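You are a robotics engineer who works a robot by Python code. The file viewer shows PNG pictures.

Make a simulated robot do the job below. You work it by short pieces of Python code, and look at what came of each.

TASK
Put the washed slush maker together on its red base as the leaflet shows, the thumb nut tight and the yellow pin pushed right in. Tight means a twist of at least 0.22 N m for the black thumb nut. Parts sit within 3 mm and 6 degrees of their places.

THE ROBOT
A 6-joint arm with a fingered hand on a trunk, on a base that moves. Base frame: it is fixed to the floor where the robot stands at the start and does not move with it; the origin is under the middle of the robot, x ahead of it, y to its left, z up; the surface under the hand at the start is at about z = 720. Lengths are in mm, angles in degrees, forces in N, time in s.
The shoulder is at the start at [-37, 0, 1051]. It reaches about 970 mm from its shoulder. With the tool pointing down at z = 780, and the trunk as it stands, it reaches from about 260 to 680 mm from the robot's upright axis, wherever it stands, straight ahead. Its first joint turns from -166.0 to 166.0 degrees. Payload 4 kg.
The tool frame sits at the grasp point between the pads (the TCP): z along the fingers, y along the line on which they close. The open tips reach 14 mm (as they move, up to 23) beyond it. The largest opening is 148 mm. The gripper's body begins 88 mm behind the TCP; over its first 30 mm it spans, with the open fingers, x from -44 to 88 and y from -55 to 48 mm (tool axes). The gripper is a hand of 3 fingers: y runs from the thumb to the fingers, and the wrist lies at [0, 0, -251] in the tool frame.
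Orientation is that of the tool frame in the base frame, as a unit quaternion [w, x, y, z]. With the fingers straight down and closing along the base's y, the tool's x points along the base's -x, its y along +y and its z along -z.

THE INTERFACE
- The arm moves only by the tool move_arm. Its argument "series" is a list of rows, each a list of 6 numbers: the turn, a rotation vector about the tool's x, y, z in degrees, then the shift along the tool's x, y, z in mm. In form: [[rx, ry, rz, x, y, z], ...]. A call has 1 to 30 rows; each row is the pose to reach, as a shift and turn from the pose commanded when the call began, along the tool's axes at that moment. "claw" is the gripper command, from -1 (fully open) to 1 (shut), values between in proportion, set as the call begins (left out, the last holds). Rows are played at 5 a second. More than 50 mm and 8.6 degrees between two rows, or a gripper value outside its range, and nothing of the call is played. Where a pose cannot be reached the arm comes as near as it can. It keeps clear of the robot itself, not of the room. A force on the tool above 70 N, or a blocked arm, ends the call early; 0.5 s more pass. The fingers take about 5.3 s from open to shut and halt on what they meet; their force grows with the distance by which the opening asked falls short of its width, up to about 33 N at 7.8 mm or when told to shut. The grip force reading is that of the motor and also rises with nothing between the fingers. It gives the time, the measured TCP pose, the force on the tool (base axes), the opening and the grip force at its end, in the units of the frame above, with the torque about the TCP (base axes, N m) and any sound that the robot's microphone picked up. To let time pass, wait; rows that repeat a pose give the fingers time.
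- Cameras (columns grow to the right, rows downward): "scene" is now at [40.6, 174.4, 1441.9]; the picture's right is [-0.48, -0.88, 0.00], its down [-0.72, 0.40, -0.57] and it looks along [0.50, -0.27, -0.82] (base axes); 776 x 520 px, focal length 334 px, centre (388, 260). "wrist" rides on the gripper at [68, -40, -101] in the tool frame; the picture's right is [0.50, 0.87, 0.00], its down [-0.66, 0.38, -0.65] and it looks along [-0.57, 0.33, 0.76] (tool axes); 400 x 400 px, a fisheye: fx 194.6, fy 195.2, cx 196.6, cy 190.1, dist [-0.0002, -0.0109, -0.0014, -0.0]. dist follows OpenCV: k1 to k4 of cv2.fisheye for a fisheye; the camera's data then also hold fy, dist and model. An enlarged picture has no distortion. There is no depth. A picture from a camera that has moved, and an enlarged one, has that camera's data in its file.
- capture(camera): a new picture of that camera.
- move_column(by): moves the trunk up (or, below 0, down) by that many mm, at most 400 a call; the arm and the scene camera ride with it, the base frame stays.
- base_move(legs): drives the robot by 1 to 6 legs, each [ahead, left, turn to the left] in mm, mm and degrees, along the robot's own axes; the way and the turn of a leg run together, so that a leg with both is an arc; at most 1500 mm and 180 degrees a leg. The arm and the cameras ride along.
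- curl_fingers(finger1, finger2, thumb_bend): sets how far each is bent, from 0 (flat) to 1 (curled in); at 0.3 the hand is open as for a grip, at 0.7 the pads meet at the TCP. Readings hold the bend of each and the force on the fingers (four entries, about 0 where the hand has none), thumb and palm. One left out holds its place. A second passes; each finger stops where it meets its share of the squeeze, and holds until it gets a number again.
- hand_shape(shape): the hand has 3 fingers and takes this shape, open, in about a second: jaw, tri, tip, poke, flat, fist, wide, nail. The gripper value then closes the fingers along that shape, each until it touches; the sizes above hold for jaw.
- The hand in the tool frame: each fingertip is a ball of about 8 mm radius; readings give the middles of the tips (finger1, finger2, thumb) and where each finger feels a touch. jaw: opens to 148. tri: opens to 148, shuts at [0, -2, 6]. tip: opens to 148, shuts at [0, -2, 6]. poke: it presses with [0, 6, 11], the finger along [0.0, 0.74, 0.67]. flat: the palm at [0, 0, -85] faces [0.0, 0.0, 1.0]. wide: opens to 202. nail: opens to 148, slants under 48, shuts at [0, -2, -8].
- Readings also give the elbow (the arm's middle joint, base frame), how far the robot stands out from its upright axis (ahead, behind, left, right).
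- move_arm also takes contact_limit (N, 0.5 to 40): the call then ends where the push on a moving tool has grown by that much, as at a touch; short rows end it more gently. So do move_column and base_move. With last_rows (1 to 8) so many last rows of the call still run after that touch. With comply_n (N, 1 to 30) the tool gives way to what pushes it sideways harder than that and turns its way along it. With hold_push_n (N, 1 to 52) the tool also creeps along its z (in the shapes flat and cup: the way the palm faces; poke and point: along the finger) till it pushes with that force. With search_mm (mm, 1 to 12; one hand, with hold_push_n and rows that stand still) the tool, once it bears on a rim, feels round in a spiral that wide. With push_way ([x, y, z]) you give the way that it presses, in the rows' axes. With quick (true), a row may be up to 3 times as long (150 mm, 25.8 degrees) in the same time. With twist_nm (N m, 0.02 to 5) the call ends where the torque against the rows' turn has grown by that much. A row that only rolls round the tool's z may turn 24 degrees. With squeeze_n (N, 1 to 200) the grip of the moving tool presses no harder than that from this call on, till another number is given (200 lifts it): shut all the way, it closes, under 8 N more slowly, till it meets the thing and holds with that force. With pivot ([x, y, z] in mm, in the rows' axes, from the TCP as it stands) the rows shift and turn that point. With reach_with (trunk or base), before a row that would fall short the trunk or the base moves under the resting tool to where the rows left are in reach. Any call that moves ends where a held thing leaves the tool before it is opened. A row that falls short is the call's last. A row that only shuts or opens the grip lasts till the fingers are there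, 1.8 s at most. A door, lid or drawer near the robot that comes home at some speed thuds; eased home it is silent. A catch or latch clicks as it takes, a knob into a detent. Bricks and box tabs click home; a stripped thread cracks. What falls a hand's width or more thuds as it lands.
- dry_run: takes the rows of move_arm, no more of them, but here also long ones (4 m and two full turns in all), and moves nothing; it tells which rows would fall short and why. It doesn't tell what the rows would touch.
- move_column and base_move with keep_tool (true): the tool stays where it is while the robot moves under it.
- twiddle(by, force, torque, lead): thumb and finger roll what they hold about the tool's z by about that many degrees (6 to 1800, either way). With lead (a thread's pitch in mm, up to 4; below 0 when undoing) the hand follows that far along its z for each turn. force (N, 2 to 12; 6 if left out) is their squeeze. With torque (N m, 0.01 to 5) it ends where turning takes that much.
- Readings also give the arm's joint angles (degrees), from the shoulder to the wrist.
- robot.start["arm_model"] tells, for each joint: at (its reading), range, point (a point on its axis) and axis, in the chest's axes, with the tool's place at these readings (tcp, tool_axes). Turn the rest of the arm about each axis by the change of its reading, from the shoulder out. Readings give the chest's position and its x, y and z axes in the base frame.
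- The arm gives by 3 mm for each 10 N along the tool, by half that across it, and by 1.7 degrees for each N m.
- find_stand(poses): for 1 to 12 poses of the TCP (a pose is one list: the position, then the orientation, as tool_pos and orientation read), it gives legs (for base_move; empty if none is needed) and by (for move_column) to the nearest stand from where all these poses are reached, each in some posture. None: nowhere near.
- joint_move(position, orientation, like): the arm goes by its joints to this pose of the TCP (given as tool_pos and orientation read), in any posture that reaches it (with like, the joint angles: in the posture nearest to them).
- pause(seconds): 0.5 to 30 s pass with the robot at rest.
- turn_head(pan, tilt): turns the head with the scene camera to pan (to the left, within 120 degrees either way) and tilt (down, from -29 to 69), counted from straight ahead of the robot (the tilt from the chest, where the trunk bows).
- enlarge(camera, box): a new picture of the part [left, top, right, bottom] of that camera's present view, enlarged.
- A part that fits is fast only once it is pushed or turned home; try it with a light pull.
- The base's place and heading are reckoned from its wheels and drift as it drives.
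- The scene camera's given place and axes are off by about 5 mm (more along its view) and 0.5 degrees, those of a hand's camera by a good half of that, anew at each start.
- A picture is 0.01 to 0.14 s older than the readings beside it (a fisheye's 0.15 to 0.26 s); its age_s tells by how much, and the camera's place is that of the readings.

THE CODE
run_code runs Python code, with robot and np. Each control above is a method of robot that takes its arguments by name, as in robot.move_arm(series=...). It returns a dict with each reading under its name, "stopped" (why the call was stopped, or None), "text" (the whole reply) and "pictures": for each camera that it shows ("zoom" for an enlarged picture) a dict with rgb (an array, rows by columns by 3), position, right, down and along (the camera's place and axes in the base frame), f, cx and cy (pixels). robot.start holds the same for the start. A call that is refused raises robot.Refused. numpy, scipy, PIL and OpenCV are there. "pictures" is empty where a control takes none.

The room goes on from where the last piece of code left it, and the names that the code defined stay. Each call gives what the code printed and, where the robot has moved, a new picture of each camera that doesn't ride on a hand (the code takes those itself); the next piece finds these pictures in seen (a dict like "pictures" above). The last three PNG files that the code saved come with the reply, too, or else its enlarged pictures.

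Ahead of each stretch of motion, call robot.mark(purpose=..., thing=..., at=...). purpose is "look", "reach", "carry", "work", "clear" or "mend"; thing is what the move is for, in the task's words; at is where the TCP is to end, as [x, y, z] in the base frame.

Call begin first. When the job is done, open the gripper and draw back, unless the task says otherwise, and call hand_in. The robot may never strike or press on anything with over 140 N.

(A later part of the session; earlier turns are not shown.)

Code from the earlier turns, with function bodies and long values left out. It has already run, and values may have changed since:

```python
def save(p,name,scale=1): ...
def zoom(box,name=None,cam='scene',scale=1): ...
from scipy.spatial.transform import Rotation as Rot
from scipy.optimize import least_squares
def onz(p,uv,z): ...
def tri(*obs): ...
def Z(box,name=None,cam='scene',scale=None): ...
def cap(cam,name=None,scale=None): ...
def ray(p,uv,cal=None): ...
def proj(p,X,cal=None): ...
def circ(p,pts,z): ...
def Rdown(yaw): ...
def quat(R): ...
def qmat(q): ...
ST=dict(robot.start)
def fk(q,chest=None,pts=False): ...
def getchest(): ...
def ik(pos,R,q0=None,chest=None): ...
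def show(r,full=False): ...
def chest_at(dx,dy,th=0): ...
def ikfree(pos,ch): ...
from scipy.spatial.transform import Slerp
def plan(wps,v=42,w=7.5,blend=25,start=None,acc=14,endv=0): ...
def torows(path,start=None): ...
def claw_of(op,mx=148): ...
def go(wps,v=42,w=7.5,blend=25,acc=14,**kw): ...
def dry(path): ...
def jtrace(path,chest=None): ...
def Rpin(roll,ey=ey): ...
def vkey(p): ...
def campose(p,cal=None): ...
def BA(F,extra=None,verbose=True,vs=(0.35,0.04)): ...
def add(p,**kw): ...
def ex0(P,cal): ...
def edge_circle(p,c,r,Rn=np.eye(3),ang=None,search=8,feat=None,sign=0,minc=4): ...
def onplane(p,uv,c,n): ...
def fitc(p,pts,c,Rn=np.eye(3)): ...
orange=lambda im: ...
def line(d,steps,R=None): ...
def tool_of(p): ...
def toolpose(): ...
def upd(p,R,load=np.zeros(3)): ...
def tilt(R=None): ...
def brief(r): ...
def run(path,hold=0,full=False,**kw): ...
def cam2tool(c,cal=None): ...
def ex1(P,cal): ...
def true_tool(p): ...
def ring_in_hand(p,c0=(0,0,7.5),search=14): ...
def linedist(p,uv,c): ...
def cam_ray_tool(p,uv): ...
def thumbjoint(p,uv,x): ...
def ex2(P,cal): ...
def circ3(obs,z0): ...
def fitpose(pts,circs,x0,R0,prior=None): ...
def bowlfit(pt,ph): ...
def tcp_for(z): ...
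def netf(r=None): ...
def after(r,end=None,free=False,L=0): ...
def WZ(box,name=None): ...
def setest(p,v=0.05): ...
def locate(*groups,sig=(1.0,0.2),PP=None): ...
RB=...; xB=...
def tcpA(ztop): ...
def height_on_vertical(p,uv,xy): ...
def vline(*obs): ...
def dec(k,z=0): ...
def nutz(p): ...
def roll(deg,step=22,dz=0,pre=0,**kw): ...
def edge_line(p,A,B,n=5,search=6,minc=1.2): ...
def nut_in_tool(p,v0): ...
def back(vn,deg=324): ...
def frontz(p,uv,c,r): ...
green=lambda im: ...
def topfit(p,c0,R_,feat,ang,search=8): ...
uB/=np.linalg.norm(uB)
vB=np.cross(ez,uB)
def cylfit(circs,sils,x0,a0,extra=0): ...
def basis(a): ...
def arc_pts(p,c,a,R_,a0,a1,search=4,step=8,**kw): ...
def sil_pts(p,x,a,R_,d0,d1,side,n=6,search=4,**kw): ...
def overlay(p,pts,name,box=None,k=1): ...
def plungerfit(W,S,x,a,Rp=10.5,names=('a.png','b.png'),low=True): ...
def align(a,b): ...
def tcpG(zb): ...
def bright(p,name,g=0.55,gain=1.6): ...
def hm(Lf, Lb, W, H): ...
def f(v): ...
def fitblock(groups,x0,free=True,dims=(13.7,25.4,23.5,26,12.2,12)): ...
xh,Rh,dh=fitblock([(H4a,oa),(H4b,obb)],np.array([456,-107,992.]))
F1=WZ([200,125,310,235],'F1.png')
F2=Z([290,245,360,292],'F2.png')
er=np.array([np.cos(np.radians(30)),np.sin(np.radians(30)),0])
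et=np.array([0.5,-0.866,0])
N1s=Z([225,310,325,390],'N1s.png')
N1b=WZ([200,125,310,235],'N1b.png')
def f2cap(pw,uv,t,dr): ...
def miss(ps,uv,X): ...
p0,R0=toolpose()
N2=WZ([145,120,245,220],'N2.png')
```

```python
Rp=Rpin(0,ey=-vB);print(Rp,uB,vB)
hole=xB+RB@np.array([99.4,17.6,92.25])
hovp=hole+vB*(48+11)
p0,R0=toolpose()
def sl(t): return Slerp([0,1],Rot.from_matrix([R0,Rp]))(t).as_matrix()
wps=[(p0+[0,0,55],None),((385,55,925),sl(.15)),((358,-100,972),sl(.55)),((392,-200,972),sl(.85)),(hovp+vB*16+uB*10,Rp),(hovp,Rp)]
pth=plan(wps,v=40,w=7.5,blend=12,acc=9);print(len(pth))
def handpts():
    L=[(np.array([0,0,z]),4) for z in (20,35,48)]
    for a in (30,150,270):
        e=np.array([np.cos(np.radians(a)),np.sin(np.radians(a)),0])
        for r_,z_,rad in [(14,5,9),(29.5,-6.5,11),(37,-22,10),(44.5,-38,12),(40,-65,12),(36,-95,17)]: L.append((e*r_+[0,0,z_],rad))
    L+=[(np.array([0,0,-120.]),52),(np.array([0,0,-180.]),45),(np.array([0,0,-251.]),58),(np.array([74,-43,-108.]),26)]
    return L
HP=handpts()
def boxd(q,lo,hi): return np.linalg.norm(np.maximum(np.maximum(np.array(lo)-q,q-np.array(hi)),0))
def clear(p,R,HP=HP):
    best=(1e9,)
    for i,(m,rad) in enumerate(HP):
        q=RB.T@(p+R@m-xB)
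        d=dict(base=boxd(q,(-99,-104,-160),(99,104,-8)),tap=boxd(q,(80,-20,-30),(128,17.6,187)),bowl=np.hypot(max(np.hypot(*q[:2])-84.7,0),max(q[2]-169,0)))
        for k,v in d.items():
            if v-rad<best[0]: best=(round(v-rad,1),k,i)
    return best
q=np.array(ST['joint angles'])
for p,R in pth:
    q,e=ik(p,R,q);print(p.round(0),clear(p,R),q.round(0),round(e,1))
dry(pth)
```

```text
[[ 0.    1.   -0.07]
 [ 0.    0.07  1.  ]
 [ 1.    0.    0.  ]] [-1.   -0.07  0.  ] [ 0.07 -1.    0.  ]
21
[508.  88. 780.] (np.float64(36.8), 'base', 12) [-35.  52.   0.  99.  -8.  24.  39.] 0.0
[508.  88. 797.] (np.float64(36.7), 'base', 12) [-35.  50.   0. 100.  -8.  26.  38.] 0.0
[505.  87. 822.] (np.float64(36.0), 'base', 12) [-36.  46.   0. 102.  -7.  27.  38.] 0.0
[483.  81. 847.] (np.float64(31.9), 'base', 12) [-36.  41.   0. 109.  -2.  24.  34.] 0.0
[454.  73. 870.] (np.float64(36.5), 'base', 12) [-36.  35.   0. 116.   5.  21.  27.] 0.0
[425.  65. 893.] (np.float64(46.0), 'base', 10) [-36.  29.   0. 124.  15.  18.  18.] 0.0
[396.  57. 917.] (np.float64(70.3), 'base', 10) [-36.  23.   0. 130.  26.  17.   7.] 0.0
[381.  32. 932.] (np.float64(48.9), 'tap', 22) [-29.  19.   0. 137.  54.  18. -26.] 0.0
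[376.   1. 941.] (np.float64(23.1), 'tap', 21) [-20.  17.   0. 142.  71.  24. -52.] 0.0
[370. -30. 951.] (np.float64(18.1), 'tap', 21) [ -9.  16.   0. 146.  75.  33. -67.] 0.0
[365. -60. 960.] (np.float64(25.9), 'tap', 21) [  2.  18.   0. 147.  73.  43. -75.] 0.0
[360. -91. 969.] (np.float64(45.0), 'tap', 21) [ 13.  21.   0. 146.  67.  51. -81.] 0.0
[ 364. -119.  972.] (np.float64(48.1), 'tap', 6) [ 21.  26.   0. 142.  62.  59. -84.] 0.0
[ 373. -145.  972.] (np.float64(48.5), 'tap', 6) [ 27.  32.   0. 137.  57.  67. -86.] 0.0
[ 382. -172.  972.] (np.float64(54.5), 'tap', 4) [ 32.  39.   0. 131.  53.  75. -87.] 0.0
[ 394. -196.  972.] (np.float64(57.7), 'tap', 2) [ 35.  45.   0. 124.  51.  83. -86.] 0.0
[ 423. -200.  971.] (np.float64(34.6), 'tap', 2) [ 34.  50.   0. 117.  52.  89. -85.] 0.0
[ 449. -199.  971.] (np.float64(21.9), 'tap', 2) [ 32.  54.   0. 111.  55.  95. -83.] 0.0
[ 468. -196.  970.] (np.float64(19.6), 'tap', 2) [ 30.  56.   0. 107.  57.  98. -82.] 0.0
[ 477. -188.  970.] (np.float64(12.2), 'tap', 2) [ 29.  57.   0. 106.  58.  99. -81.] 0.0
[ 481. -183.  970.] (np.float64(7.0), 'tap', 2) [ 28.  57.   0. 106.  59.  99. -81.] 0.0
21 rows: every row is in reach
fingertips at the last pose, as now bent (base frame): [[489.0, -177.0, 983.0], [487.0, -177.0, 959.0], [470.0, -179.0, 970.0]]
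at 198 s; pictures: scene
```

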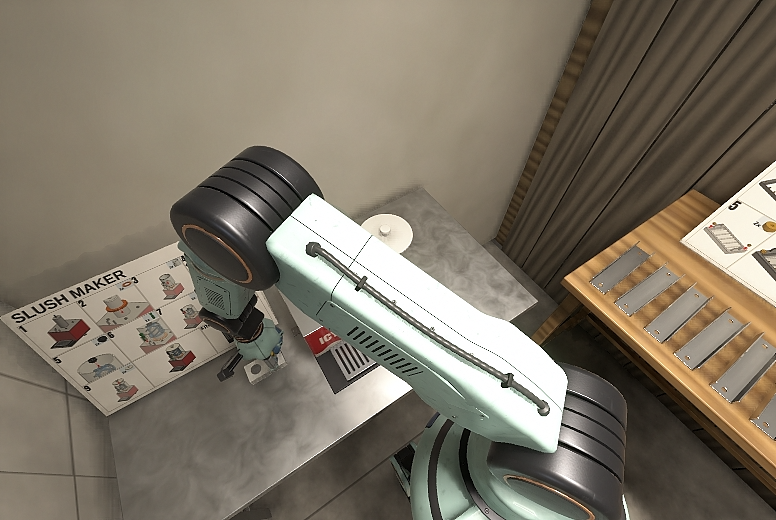

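```python
wps=[(p0+[0,0,60],None),((455,50,1040),sl(.03)),((415,-70,1115),sl(.35)),((425,-190,1065),sl(.7)),(hovp+vB*18+uB*6+[0,0,6],Rp),(hovp,Rp)]
pth=plan(wps,v=42,w=7.5,blend=14,acc=10);print(len(pth))
q=np.array(ST['joint angles'])
for p,R in pth:
    q,e=ik(p,R,q);print(p.round(0),clear(p,R),q.round(0),round(e,1))
print(fk(q,pts=True)[2].round(0))
```

```text
23
[508.  88. 781.] (np.float64(36.8), 'base', 12) [-35.  52.   0.  99.  -8.  24.  39.] 0.0
[508.  88. 800.] (np.float64(36.7), 'base', 12) [-35.  49.   0. 100.  -8.  26.  38.] 0.0
[507.  87. 829.] (np.float64(35.9), 'base', 12) [-36.  46.   0. 102.  -7.  28.  38.] 0.0
[499.  81. 867.] (np.float64(42.6), 'base', 11) [-36.  40.   0. 105.  -6.  30.  37.] 0.0
[489.  74. 906.] (np.float64(51.8), 'bowl', 12) [-36.  34.   0. 108.  -5.  33.  36.] 0.0
[479.  67. 944.] (np.float64(49.4), 'bowl', 12) [-36.  28.   0. 111.  -4.  36.  35.] 0.0
[469.  60. 983.] (np.float64(48.1), 'bowl', 12) [-36.  23.   0. 112.  -3.  40.  34.] 0.0
[ 460.   53. 1022.] (np.float64(48.6), 'bowl', 12) [-36.  17.   0. 113.  -2.  44.  33.] 0.0
[ 449.   31. 1052.] (np.float64(49.7), 'bowl', 12) [-32.  10.   0. 118.   5.  44.  24.] 0.0
[ 438.    0. 1071.] (np.float64(41.7), 'tap', 12) [-24.   4.   0. 123.  17.  44.   9.] 0.0
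[ 428.  -30. 1090.] (np.float64(28.7), 'tap', 10) [-15.  -1.   0. 127.  28.  47.  -8.] 0.0
[ 419.  -60. 1108.] (np.float64(26.9), 'tap', 10) [ -5.  -4.   0. 130.  36.  54. -22.] 0.0
[ 417.  -89. 1107.] (np.float64(24.2), 'tap', 10) [  5.  -2.   0. 132.  43.  60. -36.] 0.0
[ 419. -116. 1096.] (np.float64(14.0), 'tap', 10) [ 13.   3.   0. 132.  48.  65. -48.] 0.0
[ 421. -144. 1084.] (np.float64(20.3), 'tap', 9) [ 21.  10.   0. 130.  50.  71. -58.] 0.0
[ 423. -171. 1073.] (np.float64(23.4), 'tap', 2) [ 27.  18.   0. 128.  50.  78. -65.] 0.0
[ 430. -190. 1057.] (np.float64(25.6), 'tap', 2) [ 31.  26.   0. 124.  51.  83. -71.] 0.0
[ 443. -194. 1033.] (np.float64(19.7), 'tap', 2) [ 31.  35.   0. 120.  53.  87. -75.] 0.0
[ 455. -197. 1012.] (np.float64(19.9), 'tap', 2) [ 31.  43.   0. 115.  54.  91. -78.] 0.0
[ 465. -199.  995.] (np.float64(22.1), 'tap', 2) [ 31.  49.   0. 111.  56.  95. -79.] 0.0
[ 473. -198.  982.] (np.float64(22.0), 'tap', 2) [ 30.  54.   0. 107.  57.  98. -80.] 0.0
[ 479. -189.  973.] (np.float64(13.3), 'tap', 2) [ 29.  57.   0. 106.  58.  99. -81.] 0.0
[ 481. -183.  970.] (np.float64(7.0), 'tap', 2) [ 28.  57.   0. 106.  59.  99. -81.] 0.0
[[  81. -212.  989.]
 [  97. -212. 1155.]
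 [ 185. -256. 1208.]
 [ 407. -368. 1299.]
 [ 459. -400. 1200.]
 [ 499. -433.  970.]
 [ 494. -363.  970.]]
at 198 s; pictures: none, as the robot has not moved
```

```python
wps=[(p0+[0,0,64],None),((452,50,1040),sl(.03)),((406,-70,1115),sl(.35)),((415,-192,1068),sl(.7)),(hovp+vB*19+uB*6+[0,0,6],Rp),(hovp,Rp)]
pth=plan(wps,v=42,w=7.5,blend=14,acc=8);print(len(pth),min(clear(p,R)[0] for p,R in pth[:-3]))
robot.mark(purpose='carry',thing='yellow pin',at=list((hole+vB*24).round(1)))
r=run(pth)
N3f=cap('wrist','N3f.png');N3=WZ([150,100,250,200],'N3.png');N3s=Z([315,255,405,315],'N3s.png')
```

```text
24 21.2
time: 203.5 | tool_pos: [482.1, -182.8, 969.5] | orientation: [-0.518, 0.483, 0.518, 0.48] | force: [-0.3, -0.2, -0.5] | torque: [0.0, -0.01, -0.02] | opening: 12.8 | grip_force: 8.6 | finger forces: [7.4, 7.0, 0.0, 0.1, 6.3, 0.1] | fingertips: [[12.7, 8.3, 4.9], [-11.0, 6.0, 4.3], [-0.1, -11.5, 5.2]] | touch: [[9.1, 5.3, 4.7], [-5.5, 3.7, 5.5], [0.2, -5.6, 5.7]] | joint angles: [27.8, 57.1, 0.0, 105.7, 59.3, 98.4, -80.5] | joints allow a turn about the tool's z of: [250.0, -90.0] | chest position: [66.7, -212.5, 1158.1]
  est [ 481.25 -182.73  969.87] tilt,yaw [-4.23 57.14] -85.77
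  cam says [ 482.32 -182.88  968.44] est [ 481.58 -182.78  969.44]
at 203 s; pictures: scene, N3f.png, N3.png, N3s.png
```

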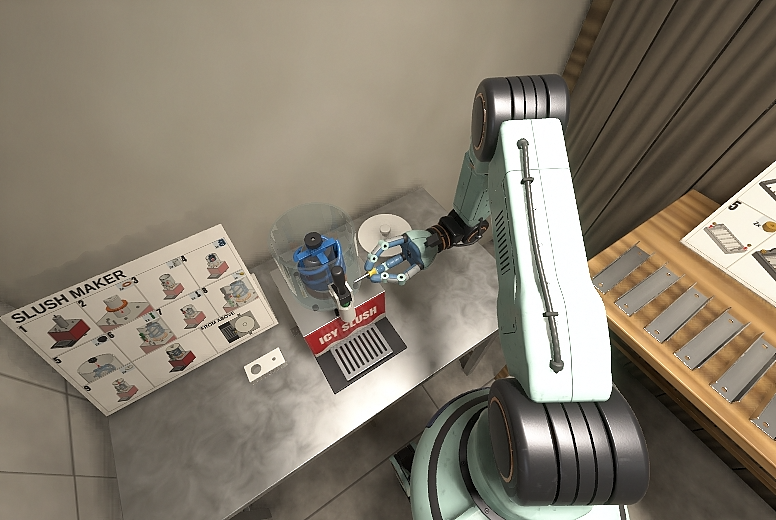

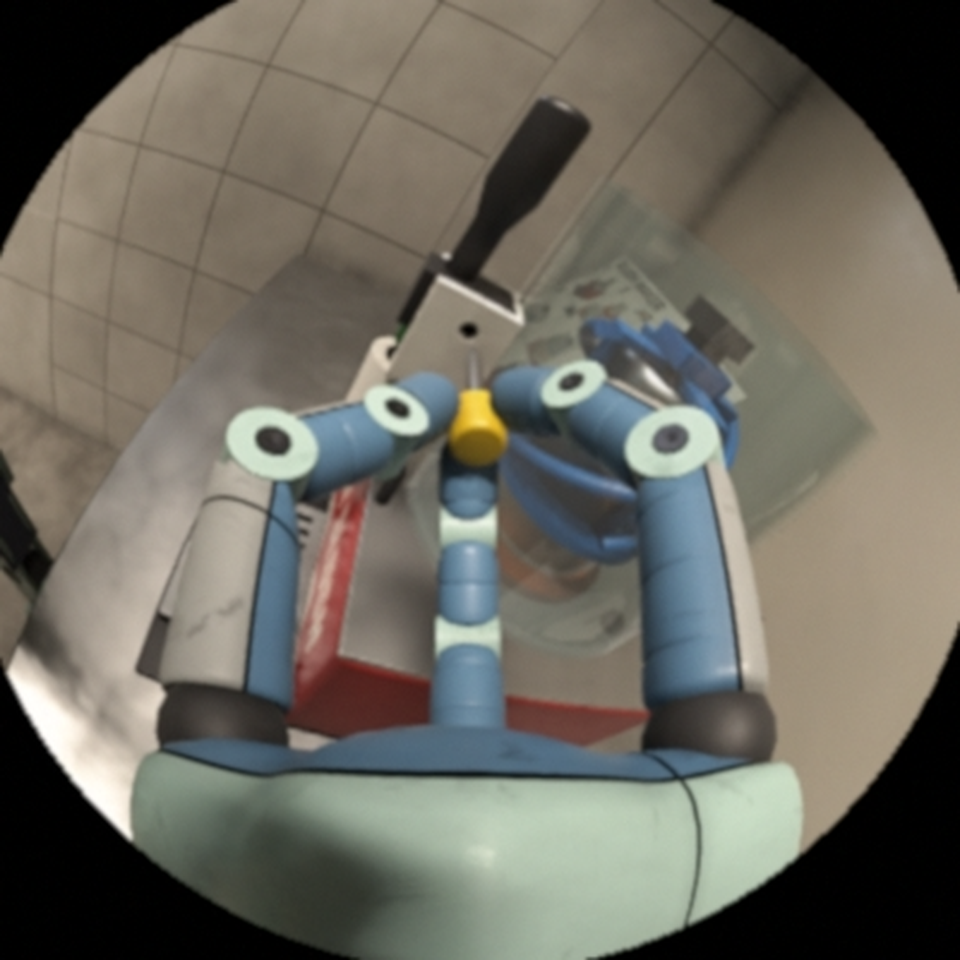

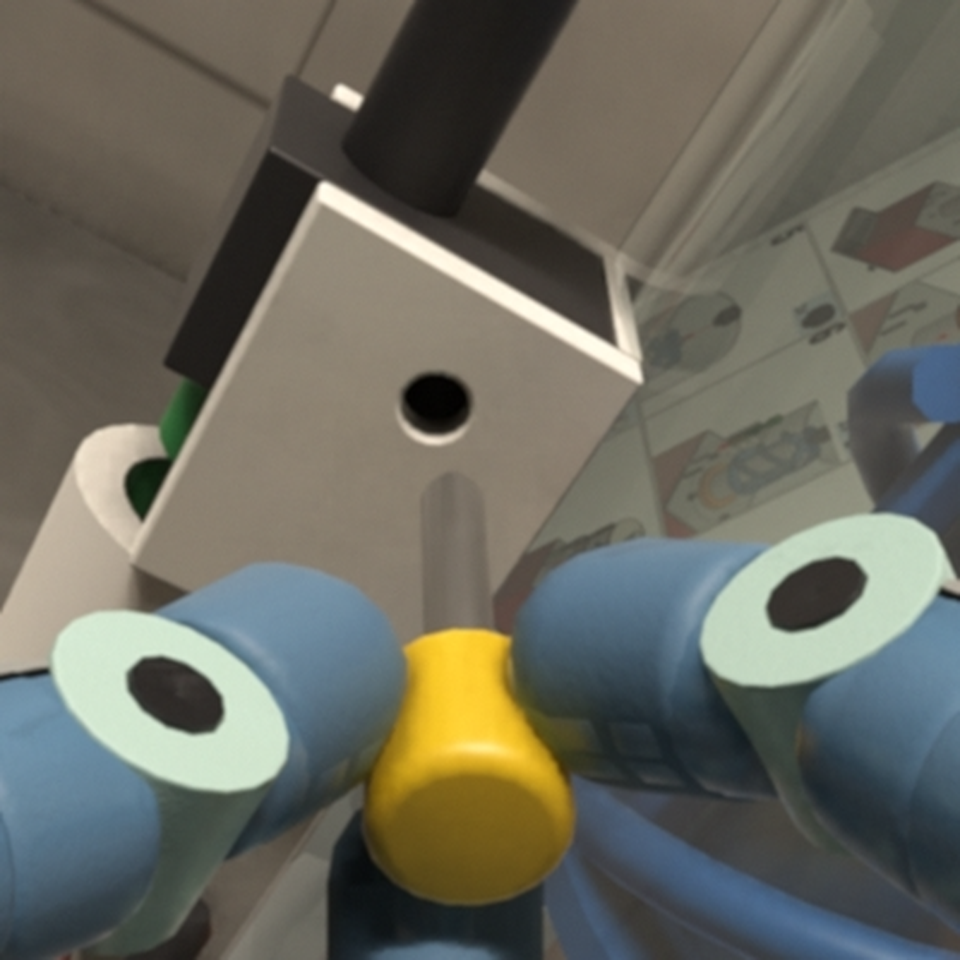

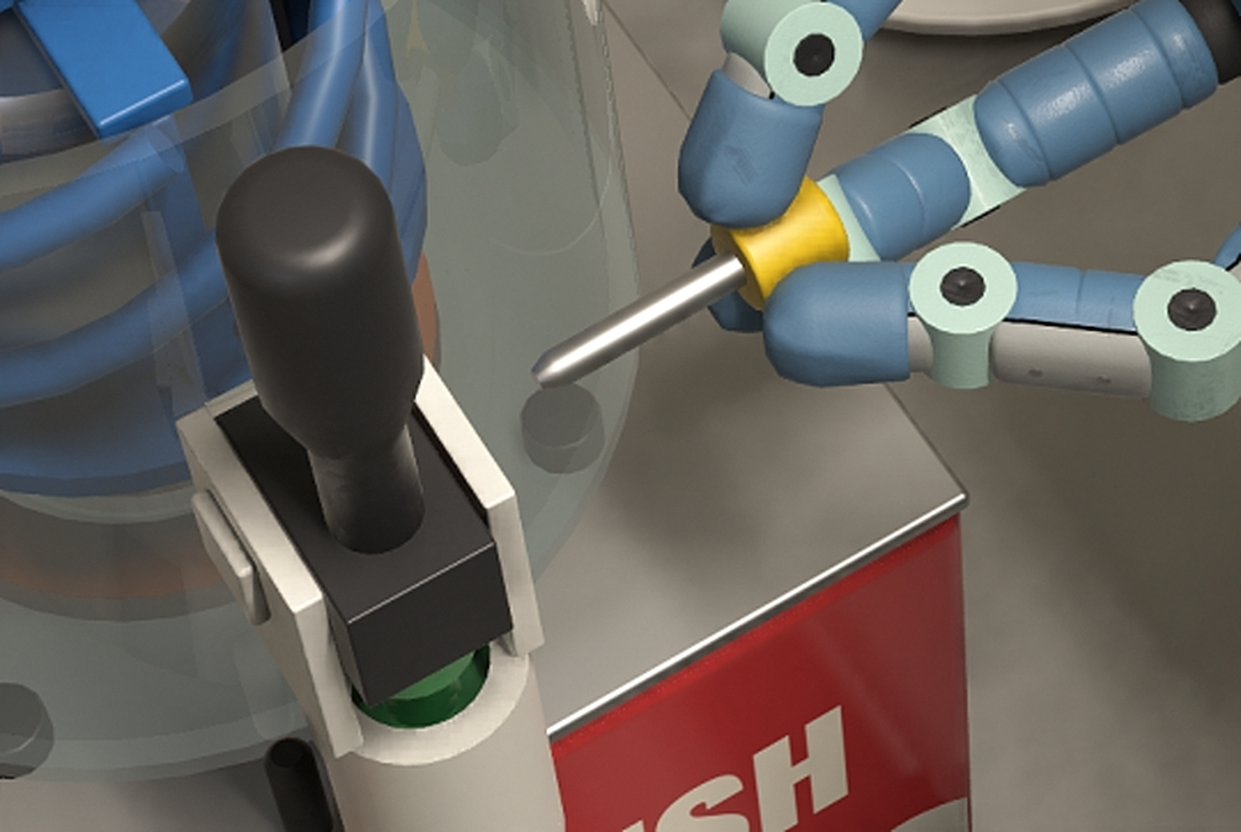

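```python
N3a=Z([322,260,392,307],'N3a.png');N3b=WZ([168,122,228,182],'N3b.png')
```

```text
at 203 s; pictures: N3a.png, N3b.png
```

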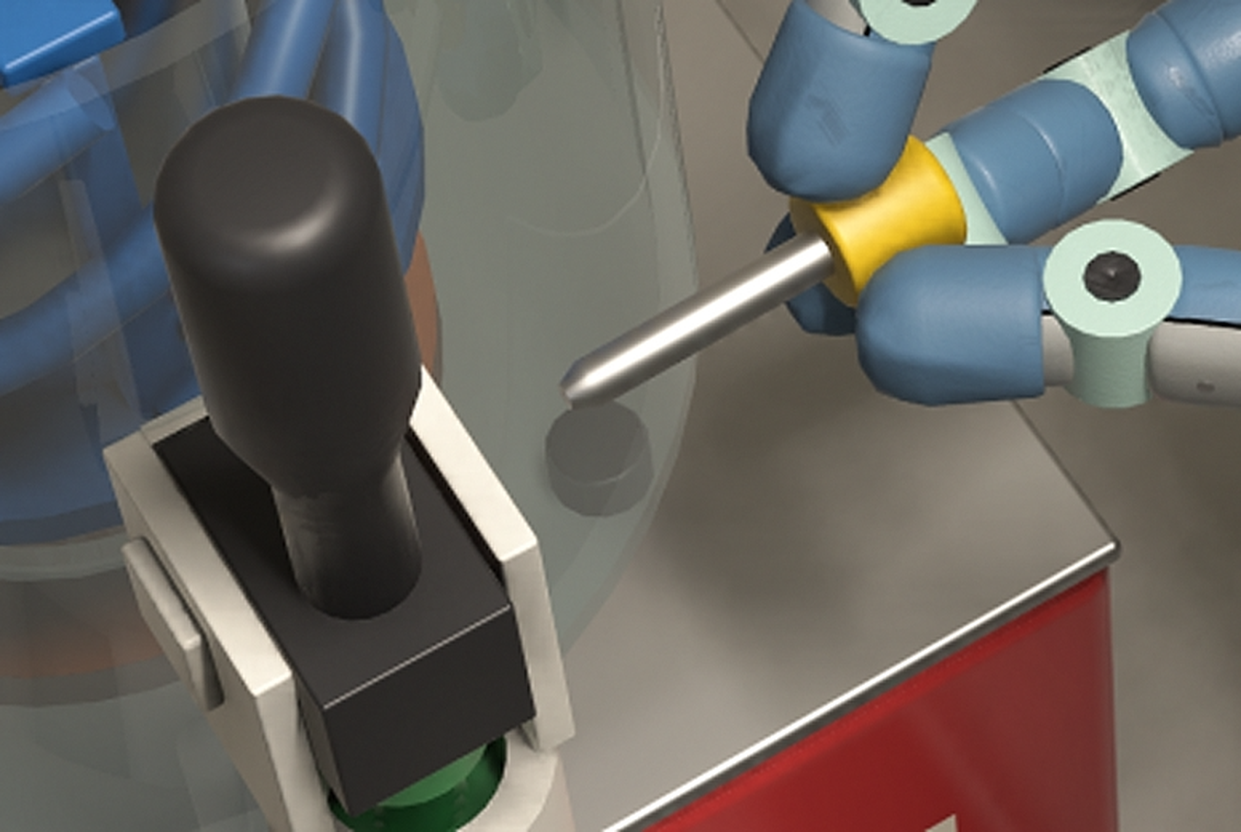

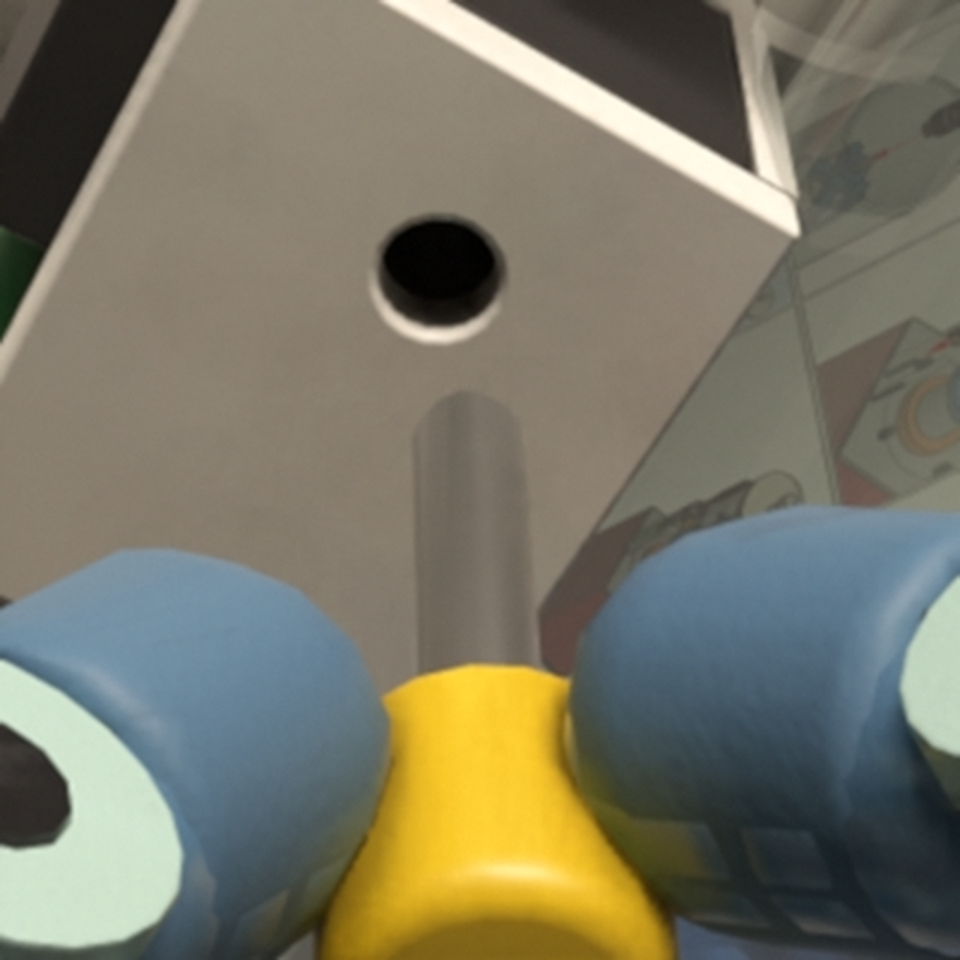

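```python
locate((N3a,dict(Bk1=(538,544),Bk1i=(501,562),Bk3=(254,697),Bk3i=(292,675),Bk4=(104,452),padFR=(598,446),cFR=(1120,547))))
locate((N3,dict(Bk1=(322,203),Bk1i=(320,181),Bk2=(642,382),Bk3=(337,83),Bhole1=(435,409))),(N3b,dict(Bhole1=(439,278),Bk2=(802,235))),(N3f,dict(cFR=(340,655))))
tp,tR=true_tool(N3b);print('tool in bowl',RB.T@(tp-xB),'est',RB.T@(toolpose()[0]-xB),np.degrees(RB.T@tR[:,2]))
xh,Rh,_=fitblock([(N3a,dict(ft=(323,711),ft2=(510,605),fb=(352,819),fb2=(535,715),bt=(153,444))),(N3,dict(ft2=(271,148),fb2=(164,362),ft=(289,75)))],np.array([462,-107,958.]),free=False,dims=dh)
hp=np.array([RB.T@(onplane(N3b,uv,hole,vB)-xB) for uv in [(369,280),(439,212),(509,275),(439,344)]]);print(hp,hp.mean(0))
def pinsdf(Q,x,a,d,part):
    Rh_,Lh,fl,Rs,Ls,Lt,Rt=d
    t=(Q-x)@a;rr=np.linalg.norm(Q-x-t[:,None]*a,axis=1)   # x: centre of the head's front face
    if part=='h':
        q=np.stack([rr-(Rh_-fl),np.abs(t+Lh/2)-(Lh/2-fl)],1);return np.linalg.norm(np.maximum(q,0),axis=1)+np.minimum(q.max(1),0)-fl
    n=np.array([Lt,Rs-Rt]);n=n/np.linalg.norm(n)
    return np.max([rr-Rs,t-Ls,(rr-Rt)*n[0]+(t-Ls)*n[1],-t-5],axis=0)
PD=np.array([7.6,15.5,1.0,3.1,35,3,1.8])
def fitpin(obs,x0,a0,free=True,dims=None,sd=(.3,1,.4,.2,1.5,1,.3)):
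    dims=PD if dims is None else dims
    rays=[(ray(p,uv),part) for p,part,uvs in obs for uv in uvs]
    def mk(v): a=a0+np.radians(v[3])*uB+np.radians(v[4])*RB[:,2];return x0+v[:3],a/np.linalg.norm(a),dims+v[5:]
    def f(v):
        x,a,d=mk(v);r=[]
        for (o,dd),part in rays:
            t=(x-o)@dd+np.linspace(-50,50,101);k=np.argmin(pinsdf(o+t[:,None]*dd,x,a,d,part))
            t=t[k]+np.linspace(-1,1,401);r.append(pinsdf(o+t[:,None]*dd,x,a,d,part).min())
        return np.r_[r,v[5:]/np.array(sd)*(0.1 if free else 10)]
    s=least_squares(f,np.zeros(12),diff_step=None,x_scale=1,jac=lambda v:np.array([(f(v+.02*e)-f(v-.02*e))/.04 for e in np.eye(12)]).T,loss='soft_l1',f_scale=.2)
    x,a,d=mk(s.x);print('res',s.fun[:-7].round(2));print('dims',d);print('head face',RB.T@(x-xB),'tip',RB.T@(x+a*d[4]-xB),'dir',np.degrees(RB.T@a))
    return x,a,d
obs=[(N3a,'s',[(559,383),(565,396),(573,408),(574,364),(650,320),(750,262),(680,363),(780,303),(610,401)]),
     (N3a,'h',[(920,138),(945,170),(962,208),(966,235),(790,205),(796,232),(830,290),(850,305)]),
     (N3b,'s',[(466,390),(440,401),(495,399),(420,425),(516,420),(415,520),(418,640),(528,520),(535,640)]),
     (N3b,'h',[(388,692),(430,672),(485,664),(540,670),(570,680)]),
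     (N3,'h',[(364,815),(575,810),(470,905),(405,885),(538,883),(375,852),(566,850)])]
xp,ap,dp=fitpin(obs,tp+tR[:,2]*13,tR[:,2].copy())
print('in tool',tR.T@(xp-tp),np.degrees(tR.T@ap))
overlay(N3a,obs[0][2]+obs[1][2],'o1.png',box=(520,110,1000,440),k=2.4);overlay(N3b,obs[2][2]+obs[3][2]+[(369,280),(439,212),(509,275),(439,344)],'o2.png',box=(280,180,680,740),k=1.7)
```

```text
view corr [-0.04  0.46 -0.24  0.05 -0.05 -0.02] sd [0.76 0.81 0.88 0.06 0.06 0.12] px [0.4 1.3 0.2 1.8 2.6 1.9 0.8]
view corr [ 0.32  0.52 -0.61 -0.13  0.07  0.15] sd [0.52 0.52 0.53 0.16 0.17 0.14] px [6.3 1.  2.1 1.5 1.3 1.5 1.3 1.4]
tool in bowl [97.16 77.93 90.45] est [98.42 76.78 91.4 ] [ -0.35 -57.29  -0.13]
dims [13.7  25.6  23.34 25.7  12.33 12.49] rms 0.161
origin in bowl [111.2   -0.46  79.44] rot [ 0.19 -0.21  0.16] hole [98.83 -0.53 91.88]
[[103.15  17.6   90.19]
 [101.66  17.61  95.86]
 [ 96.22  17.6   94.51]
 [ 97.6   17.59  88.68]] [99.66 17.6  92.31]
res [ 0.07 -0.03 -0.05  0.05  0.15  0.28 -0.02 -0.32 -0.21  0.27  0.09 -0.15 -0.36  0.02  0.03  0.01 -0.17 -0.    0.05 -0.02  0.06 -0.05  0.16  0.17 -0.16 -0.31
  0.11  0.1   0.   -0.04 -0.05  0.19 -0.06  0.17 -0.03  0.04 -0.07 -0.11]
dims [ 7.74 15.99  1.22  2.95 34.24  2.38  2.08]
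head face [96.53 66.68 91.93] tip [97.49 32.45 91.93] dir [  1.61 -57.27  -0.  ]
in tool [ 1.52  0.56 11.24] [ 0.12 -1.95 57.26]
at 203 s; pictures: o1.png, o2.png
```

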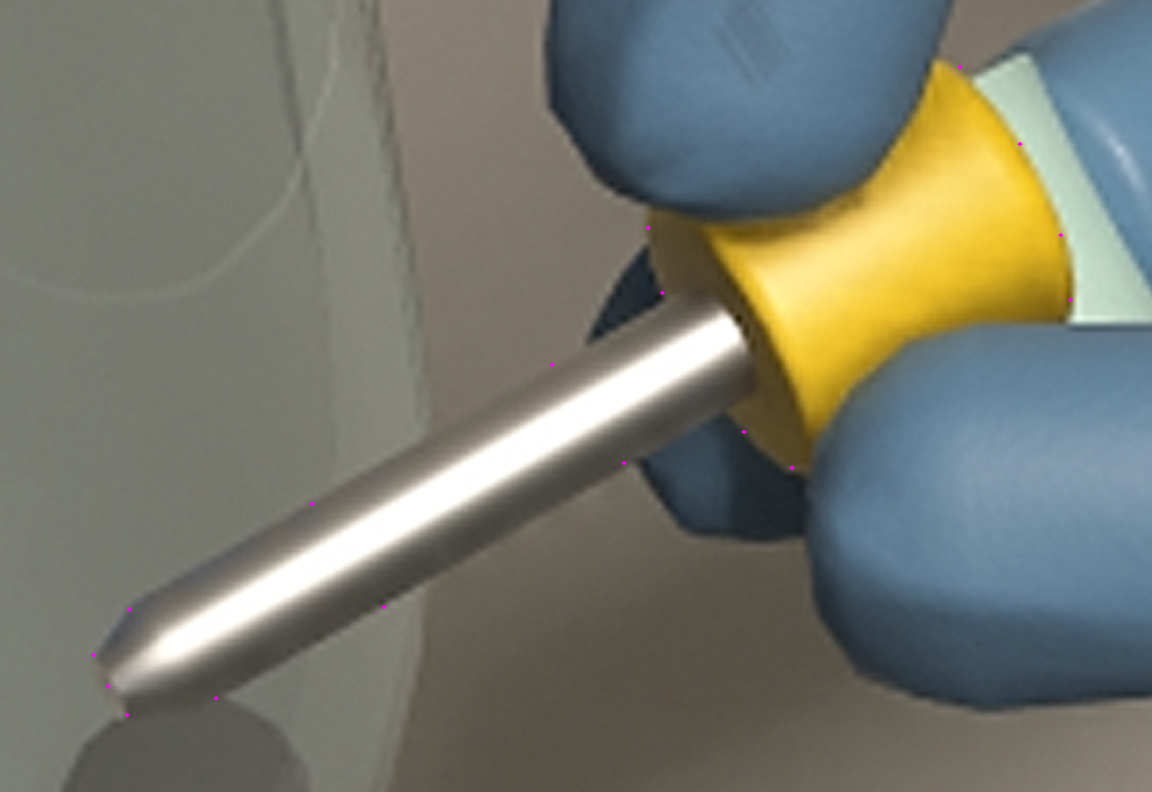

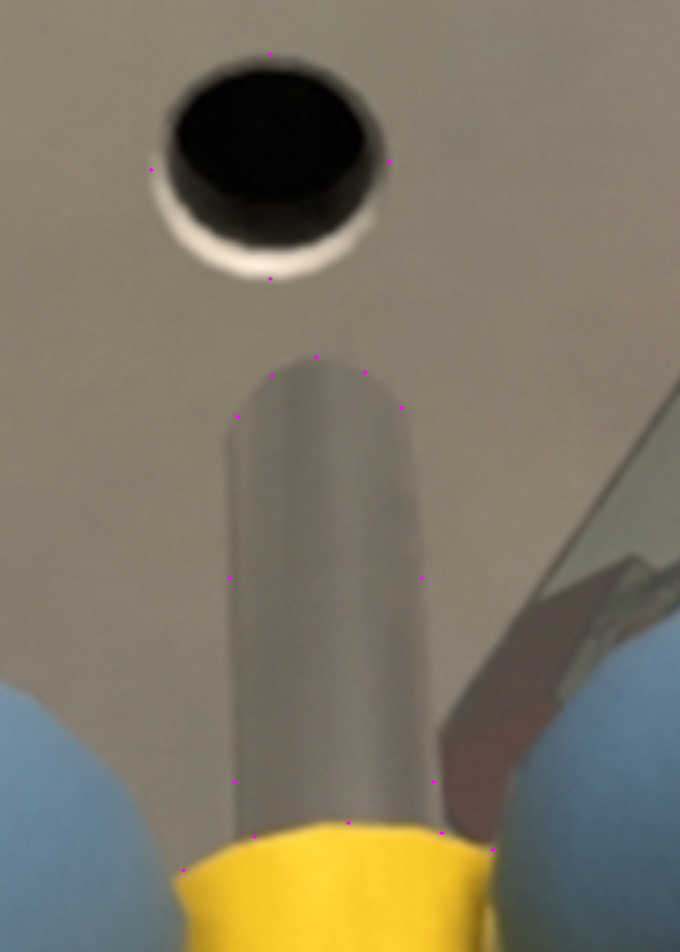

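```python
def pin_goal(xp,ap,dp,tipuvz,tp):
    p0,R0=toolpose();Ra=align(ap,-vB);tip=xp+ap*dp[4];goal=xB+RB@np.array(tipuvz)
    return goal+Ra@(tp-tip)+(p0-tp),Ra@R0
g,Rgn=pin_goal(xp,ap,dp,(99.4,20.0,92.2),tp)
r=run(plan([(g,Rgn)],v=6,acc=5))
N4a=Z([322,260,392,307],'N4a.png');N4=WZ([150,110,250,210],'N4.png');N4b=WZ([168,130,228,190],'N4b.png');N4f=cap('wrist')
```

```text
time: 204.3 | tool_pos: [478.0, -169.4, 970.3] | orientation: [0.515, -0.488, -0.51, -0.487] | force: [-0.2, 0.4, 0.5] | torque: [0.01, 0.01, 0.01] | opening: 12.7 | grip_force: 7.7 | finger forces: [6.7, 6.7, 0.1, 0.0, 6.7, 0.0] | fingertips: [[12.7, 8.3, 4.9], [-11.0, 6.0, 4.3], [0.1, -11.8, 6.0]] | touch: [[8.0, 4.7, 5.4], [-5.7, 3.4, 5.3], [0.9, -5.9, 5.7]] | joint angles: [27.0, 56.5, 0.0, 108.5, 61.2, 97.4, -81.9] | joints allow a turn about the tool's z of: [250.0, -90.0] | chest position: [66.6, -212.4, 1158.1]
  est [ 477.61 -170.27  969.77] tilt,yaw [-2.65 57.23] -87.35
  cam says [ 478.32 -170.94  971.03] est [ 477.76 -170.41  970.03]
at 204 s; pictures: scene, N4a.png, N4.png, N4b.png
```

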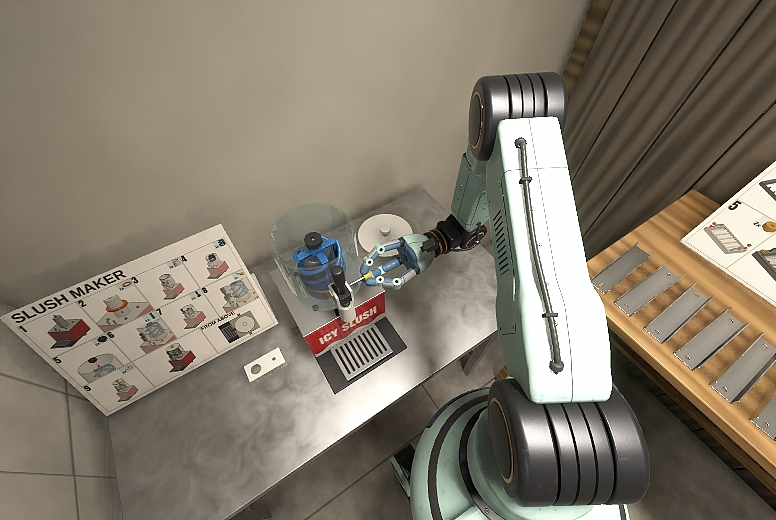

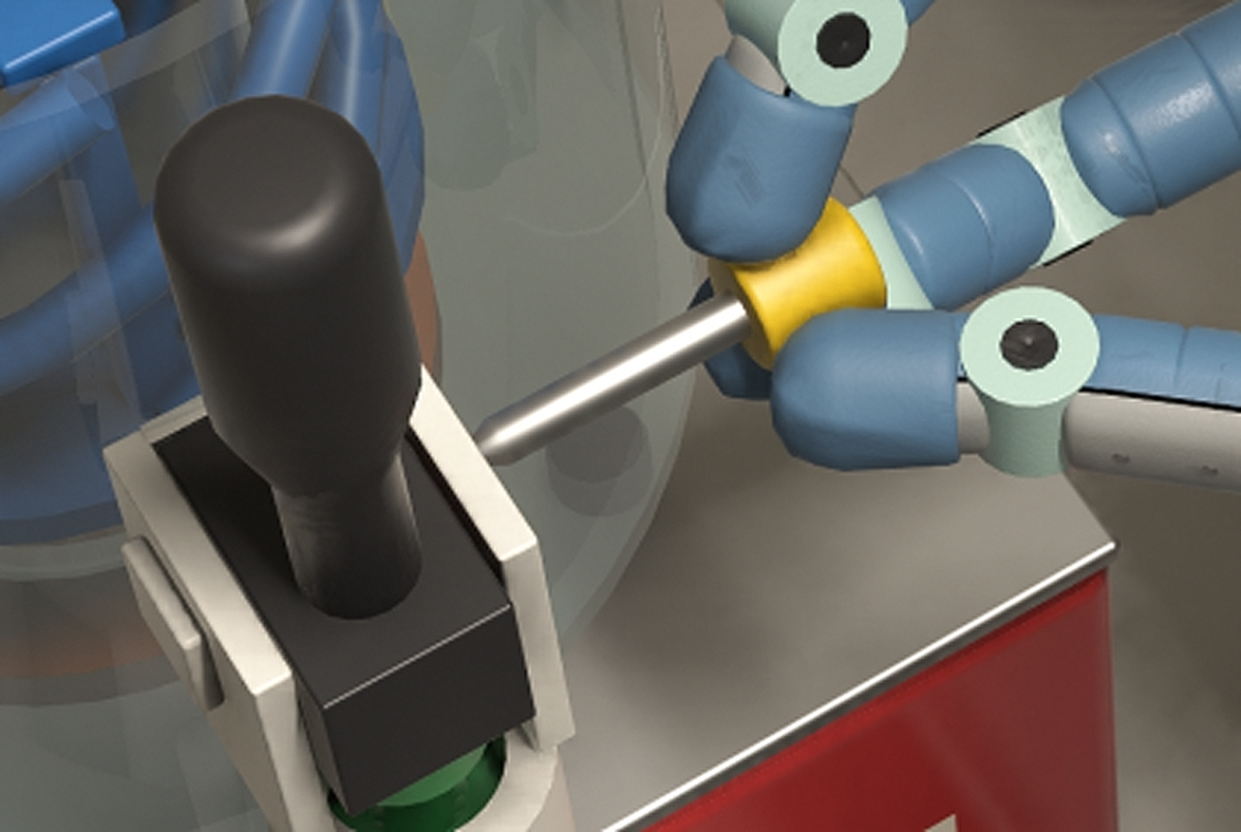

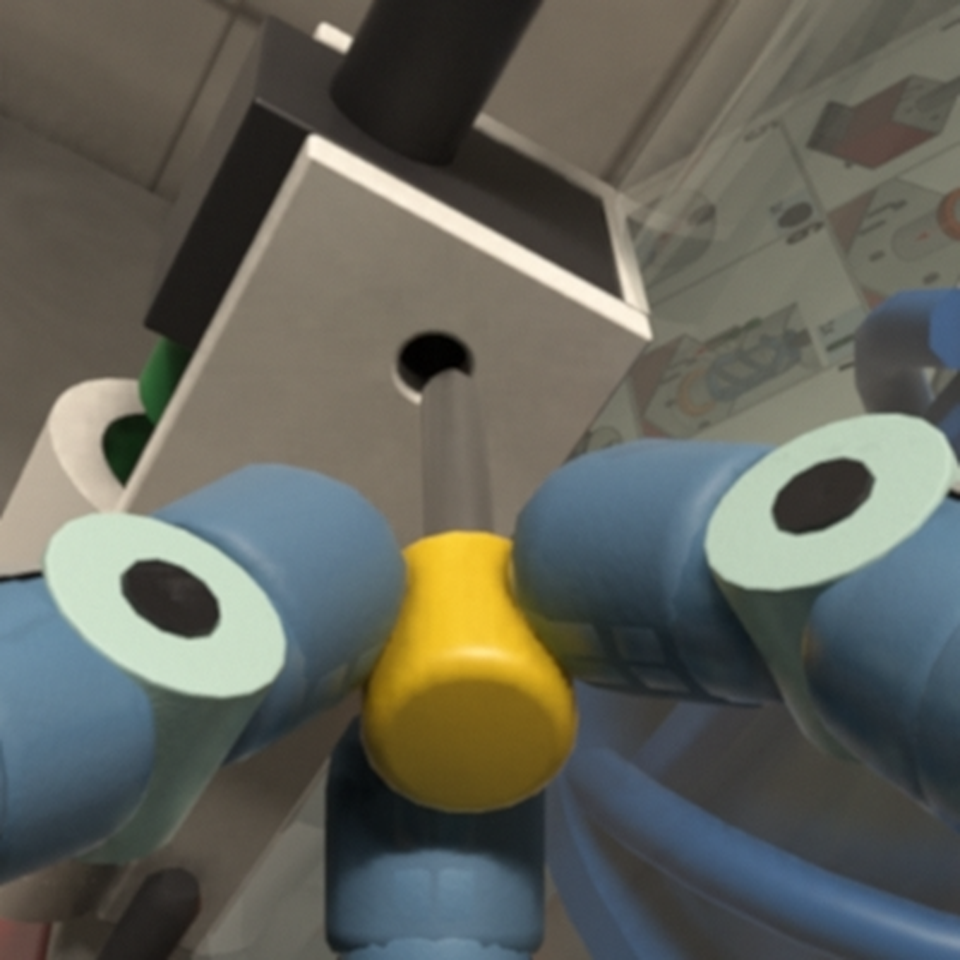

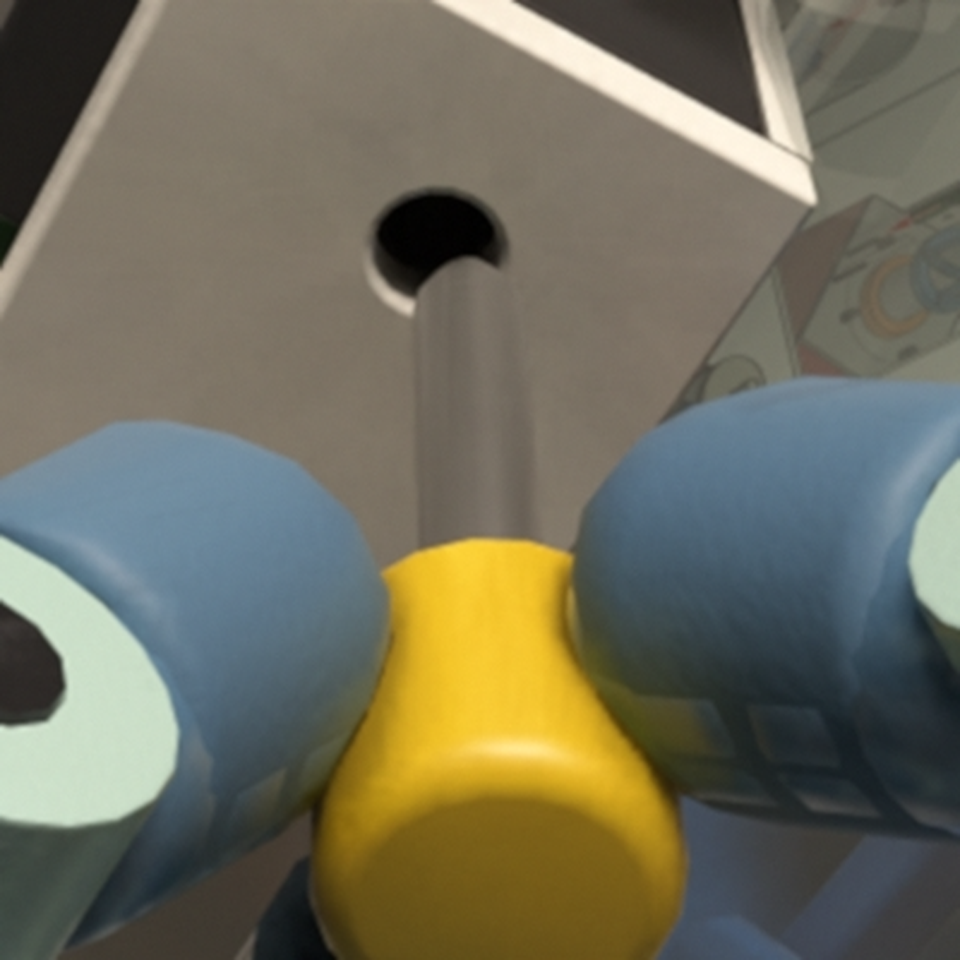

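```python
locate((N4a,dict(Bk1=(538,543),Bk1i=(501,561),Bk3=(254,696),Bk3i=(292,674),Bk4=(104,451),cFR=(1120,546))))
locate((N4,dict(Bk1=(310,157),Bk1i=(309,133),Bk2=(652,339),Bk3=(319,21),Bhole1=(433,368))),(N4b,dict(Bhole1=(437,254),Bk2=(817,204))))
tp,tR=true_tool(N4b);print('tool in bowl',RB.T@(tp-xB),'est',RB.T@(toolpose()[0]-xB),np.degrees(RB.T@tR[:,2]))
obs=[(N4a,'s',[(474,434),(489,415),(521,459),(490,464)]),
     (N4a,'h',[(836,199),(862,229),(880,265),(886,295),(709,268),(714,293),(748,352),(768,370)]),
     (N4b,'s',[(470,256),(443,267),(498,267),(418,291)]),
     (N4b,'h',[(386,569),(430,548),(487,539),(543,545),(572,554),(310,865),(689,865)]),
     (N4,'h',[(470,811),(403,790),(540,789),(372,757),(570,755)])]
xp,ap,_=fitpin(obs,tp+tR[:,2]*11,-vB,free=False,dims=dp)
for it in range(2):
    o2=obs+[(N4a,'s',sil_pts(N4a,xp,ap,3,1,32,sd,n=8,search=4)) for sd in (1,-1)]+[(N4b,'s',sil_pts(N4b,xp,ap,3,12,33,sd,n=6,search=4,minc=.6)) for sd in (1,-1)]
    xp,ap,dp2=fitpin(o2,xp,ap,free=True,dims=np.array([7.8,16,1.2,3,34.3,3,2.]),sd=(.2,.3,.2,.1,.5,.3,.2))
print('in tool',tR.T@(xp-tp),np.degrees(tR.T@ap))
hp=np.array([RB.T@(onplane(N4b,uv,hole,vB)-xB) for uv in [(363,255),(510,252)]]);print(hp,hp.mean(0))
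overlay(N4a,sum([list(o[2]) for o in o2 if o[0] is N4a],[]),'o1.png',box=(440,170,920,500),k=2.4);overlay(N4b,sum([list(o[2]) for o in o2 if o[0] is N4b],[])+[(363,255),(510,252),(437,254)],'o2.png',box=(280,160,700,720),k=1.7)
```

```text
view corr [ 0.19  0.08 -0.09  0.02 -0.07 -0.03] sd [0.82 0.85 0.87 0.07 0.07 0.12] px [0.7 1.1 0.3 1.9 2.5 0.5]
view corr [ 0.48  3.   -0.87 -0.27  0.11 -0.02] sd [0.52 0.63 0.63 0.22 0.17 0.15] px [4.4 0.9 1.2 0.8 0.5 0.7 2. ]
tool in bowl [99.15 67.77 91.47] est [101.31  64.16  92.03] [ -1.85 -57.27   0.24]
res [-0.38 -0.12  0.37 -0.05 -0.29 -0.04  0.02  0.1  -0.27  0.04  0.21  0.72  0.05 -0.34  0.35 -0.26  0.03  0.07  0.08  0.12  0.19  0.28  0.39  0.31 -0.01  0.35
 -0.01  0.35]
dims [ 7.74 15.99  1.22  2.95 34.24  2.38  2.08]
head face [97.63 54.53 91.65] tip [98.21 20.3  92.23] dir [  0.97 -57.28   0.97]
res [-0.03  0.09  0.3   0.06 -0.24  0.02  0.06  0.01 -0.34 -0.02  0.1   0.44  0.02 -0.37  0.35 -0.14 -0.14 -0.05 -0.02  0.04  0.1  -0.08  0.22  0.08 -0.33  0.15
 -0.39  0.16 -0.36 -0.4  -0.31 -0.36 -0.32 -0.27 -0.27 -0.28  0.51  0.51  0.51  0.42  0.42  0.15  0.34  0.25  0.36  0.4   0.43  0.17  0.11 -0.22 -0.22 -0.25
 -0.31 -0.34 -0.28]
dims [ 8.03 15.77  1.17  2.97 33.86  3.05  2.21]
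head face [97.66 54.61 91.53] tip [98.34 20.76 92.36] dir [  1.15 -57.27   1.39]
res [-0.03  0.11  0.17  0.04 -0.23  0.02  0.06  0.01 -0.34 -0.03  0.1   0.44  0.04 -0.4   0.46 -0.25 -0.15 -0.05 -0.01  0.04  0.1  -0.08  0.22  0.09 -0.33  0.16
 -0.39  0.16 -0.4  -0.4  -0.35 -0.34 -0.34 -0.24 -0.28 -0.27  0.41  0.4   0.4   0.35  0.34  0.25  0.01  0.24  0.23  0.36  0.4   0.44  0.16  0.11 -0.31 -0.31
 -0.35 -0.42 -0.41]
dims [ 8.03 15.75  1.17  3.02 33.95  3.    2.08]
head face [97.68 54.61 91.54] tip [98.45 20.68 92.4 ] dir [  1.3  -57.26   1.45]
in tool [ 0.03  1.04 13.2 ] [ 1.18 -3.16 57.2 ]
[[103.14  17.6   90.29]
 [ 96.11  17.6   94.35]] [99.63 17.6  92.32]
at 204 s; pictures: o1.png, o2.png
```

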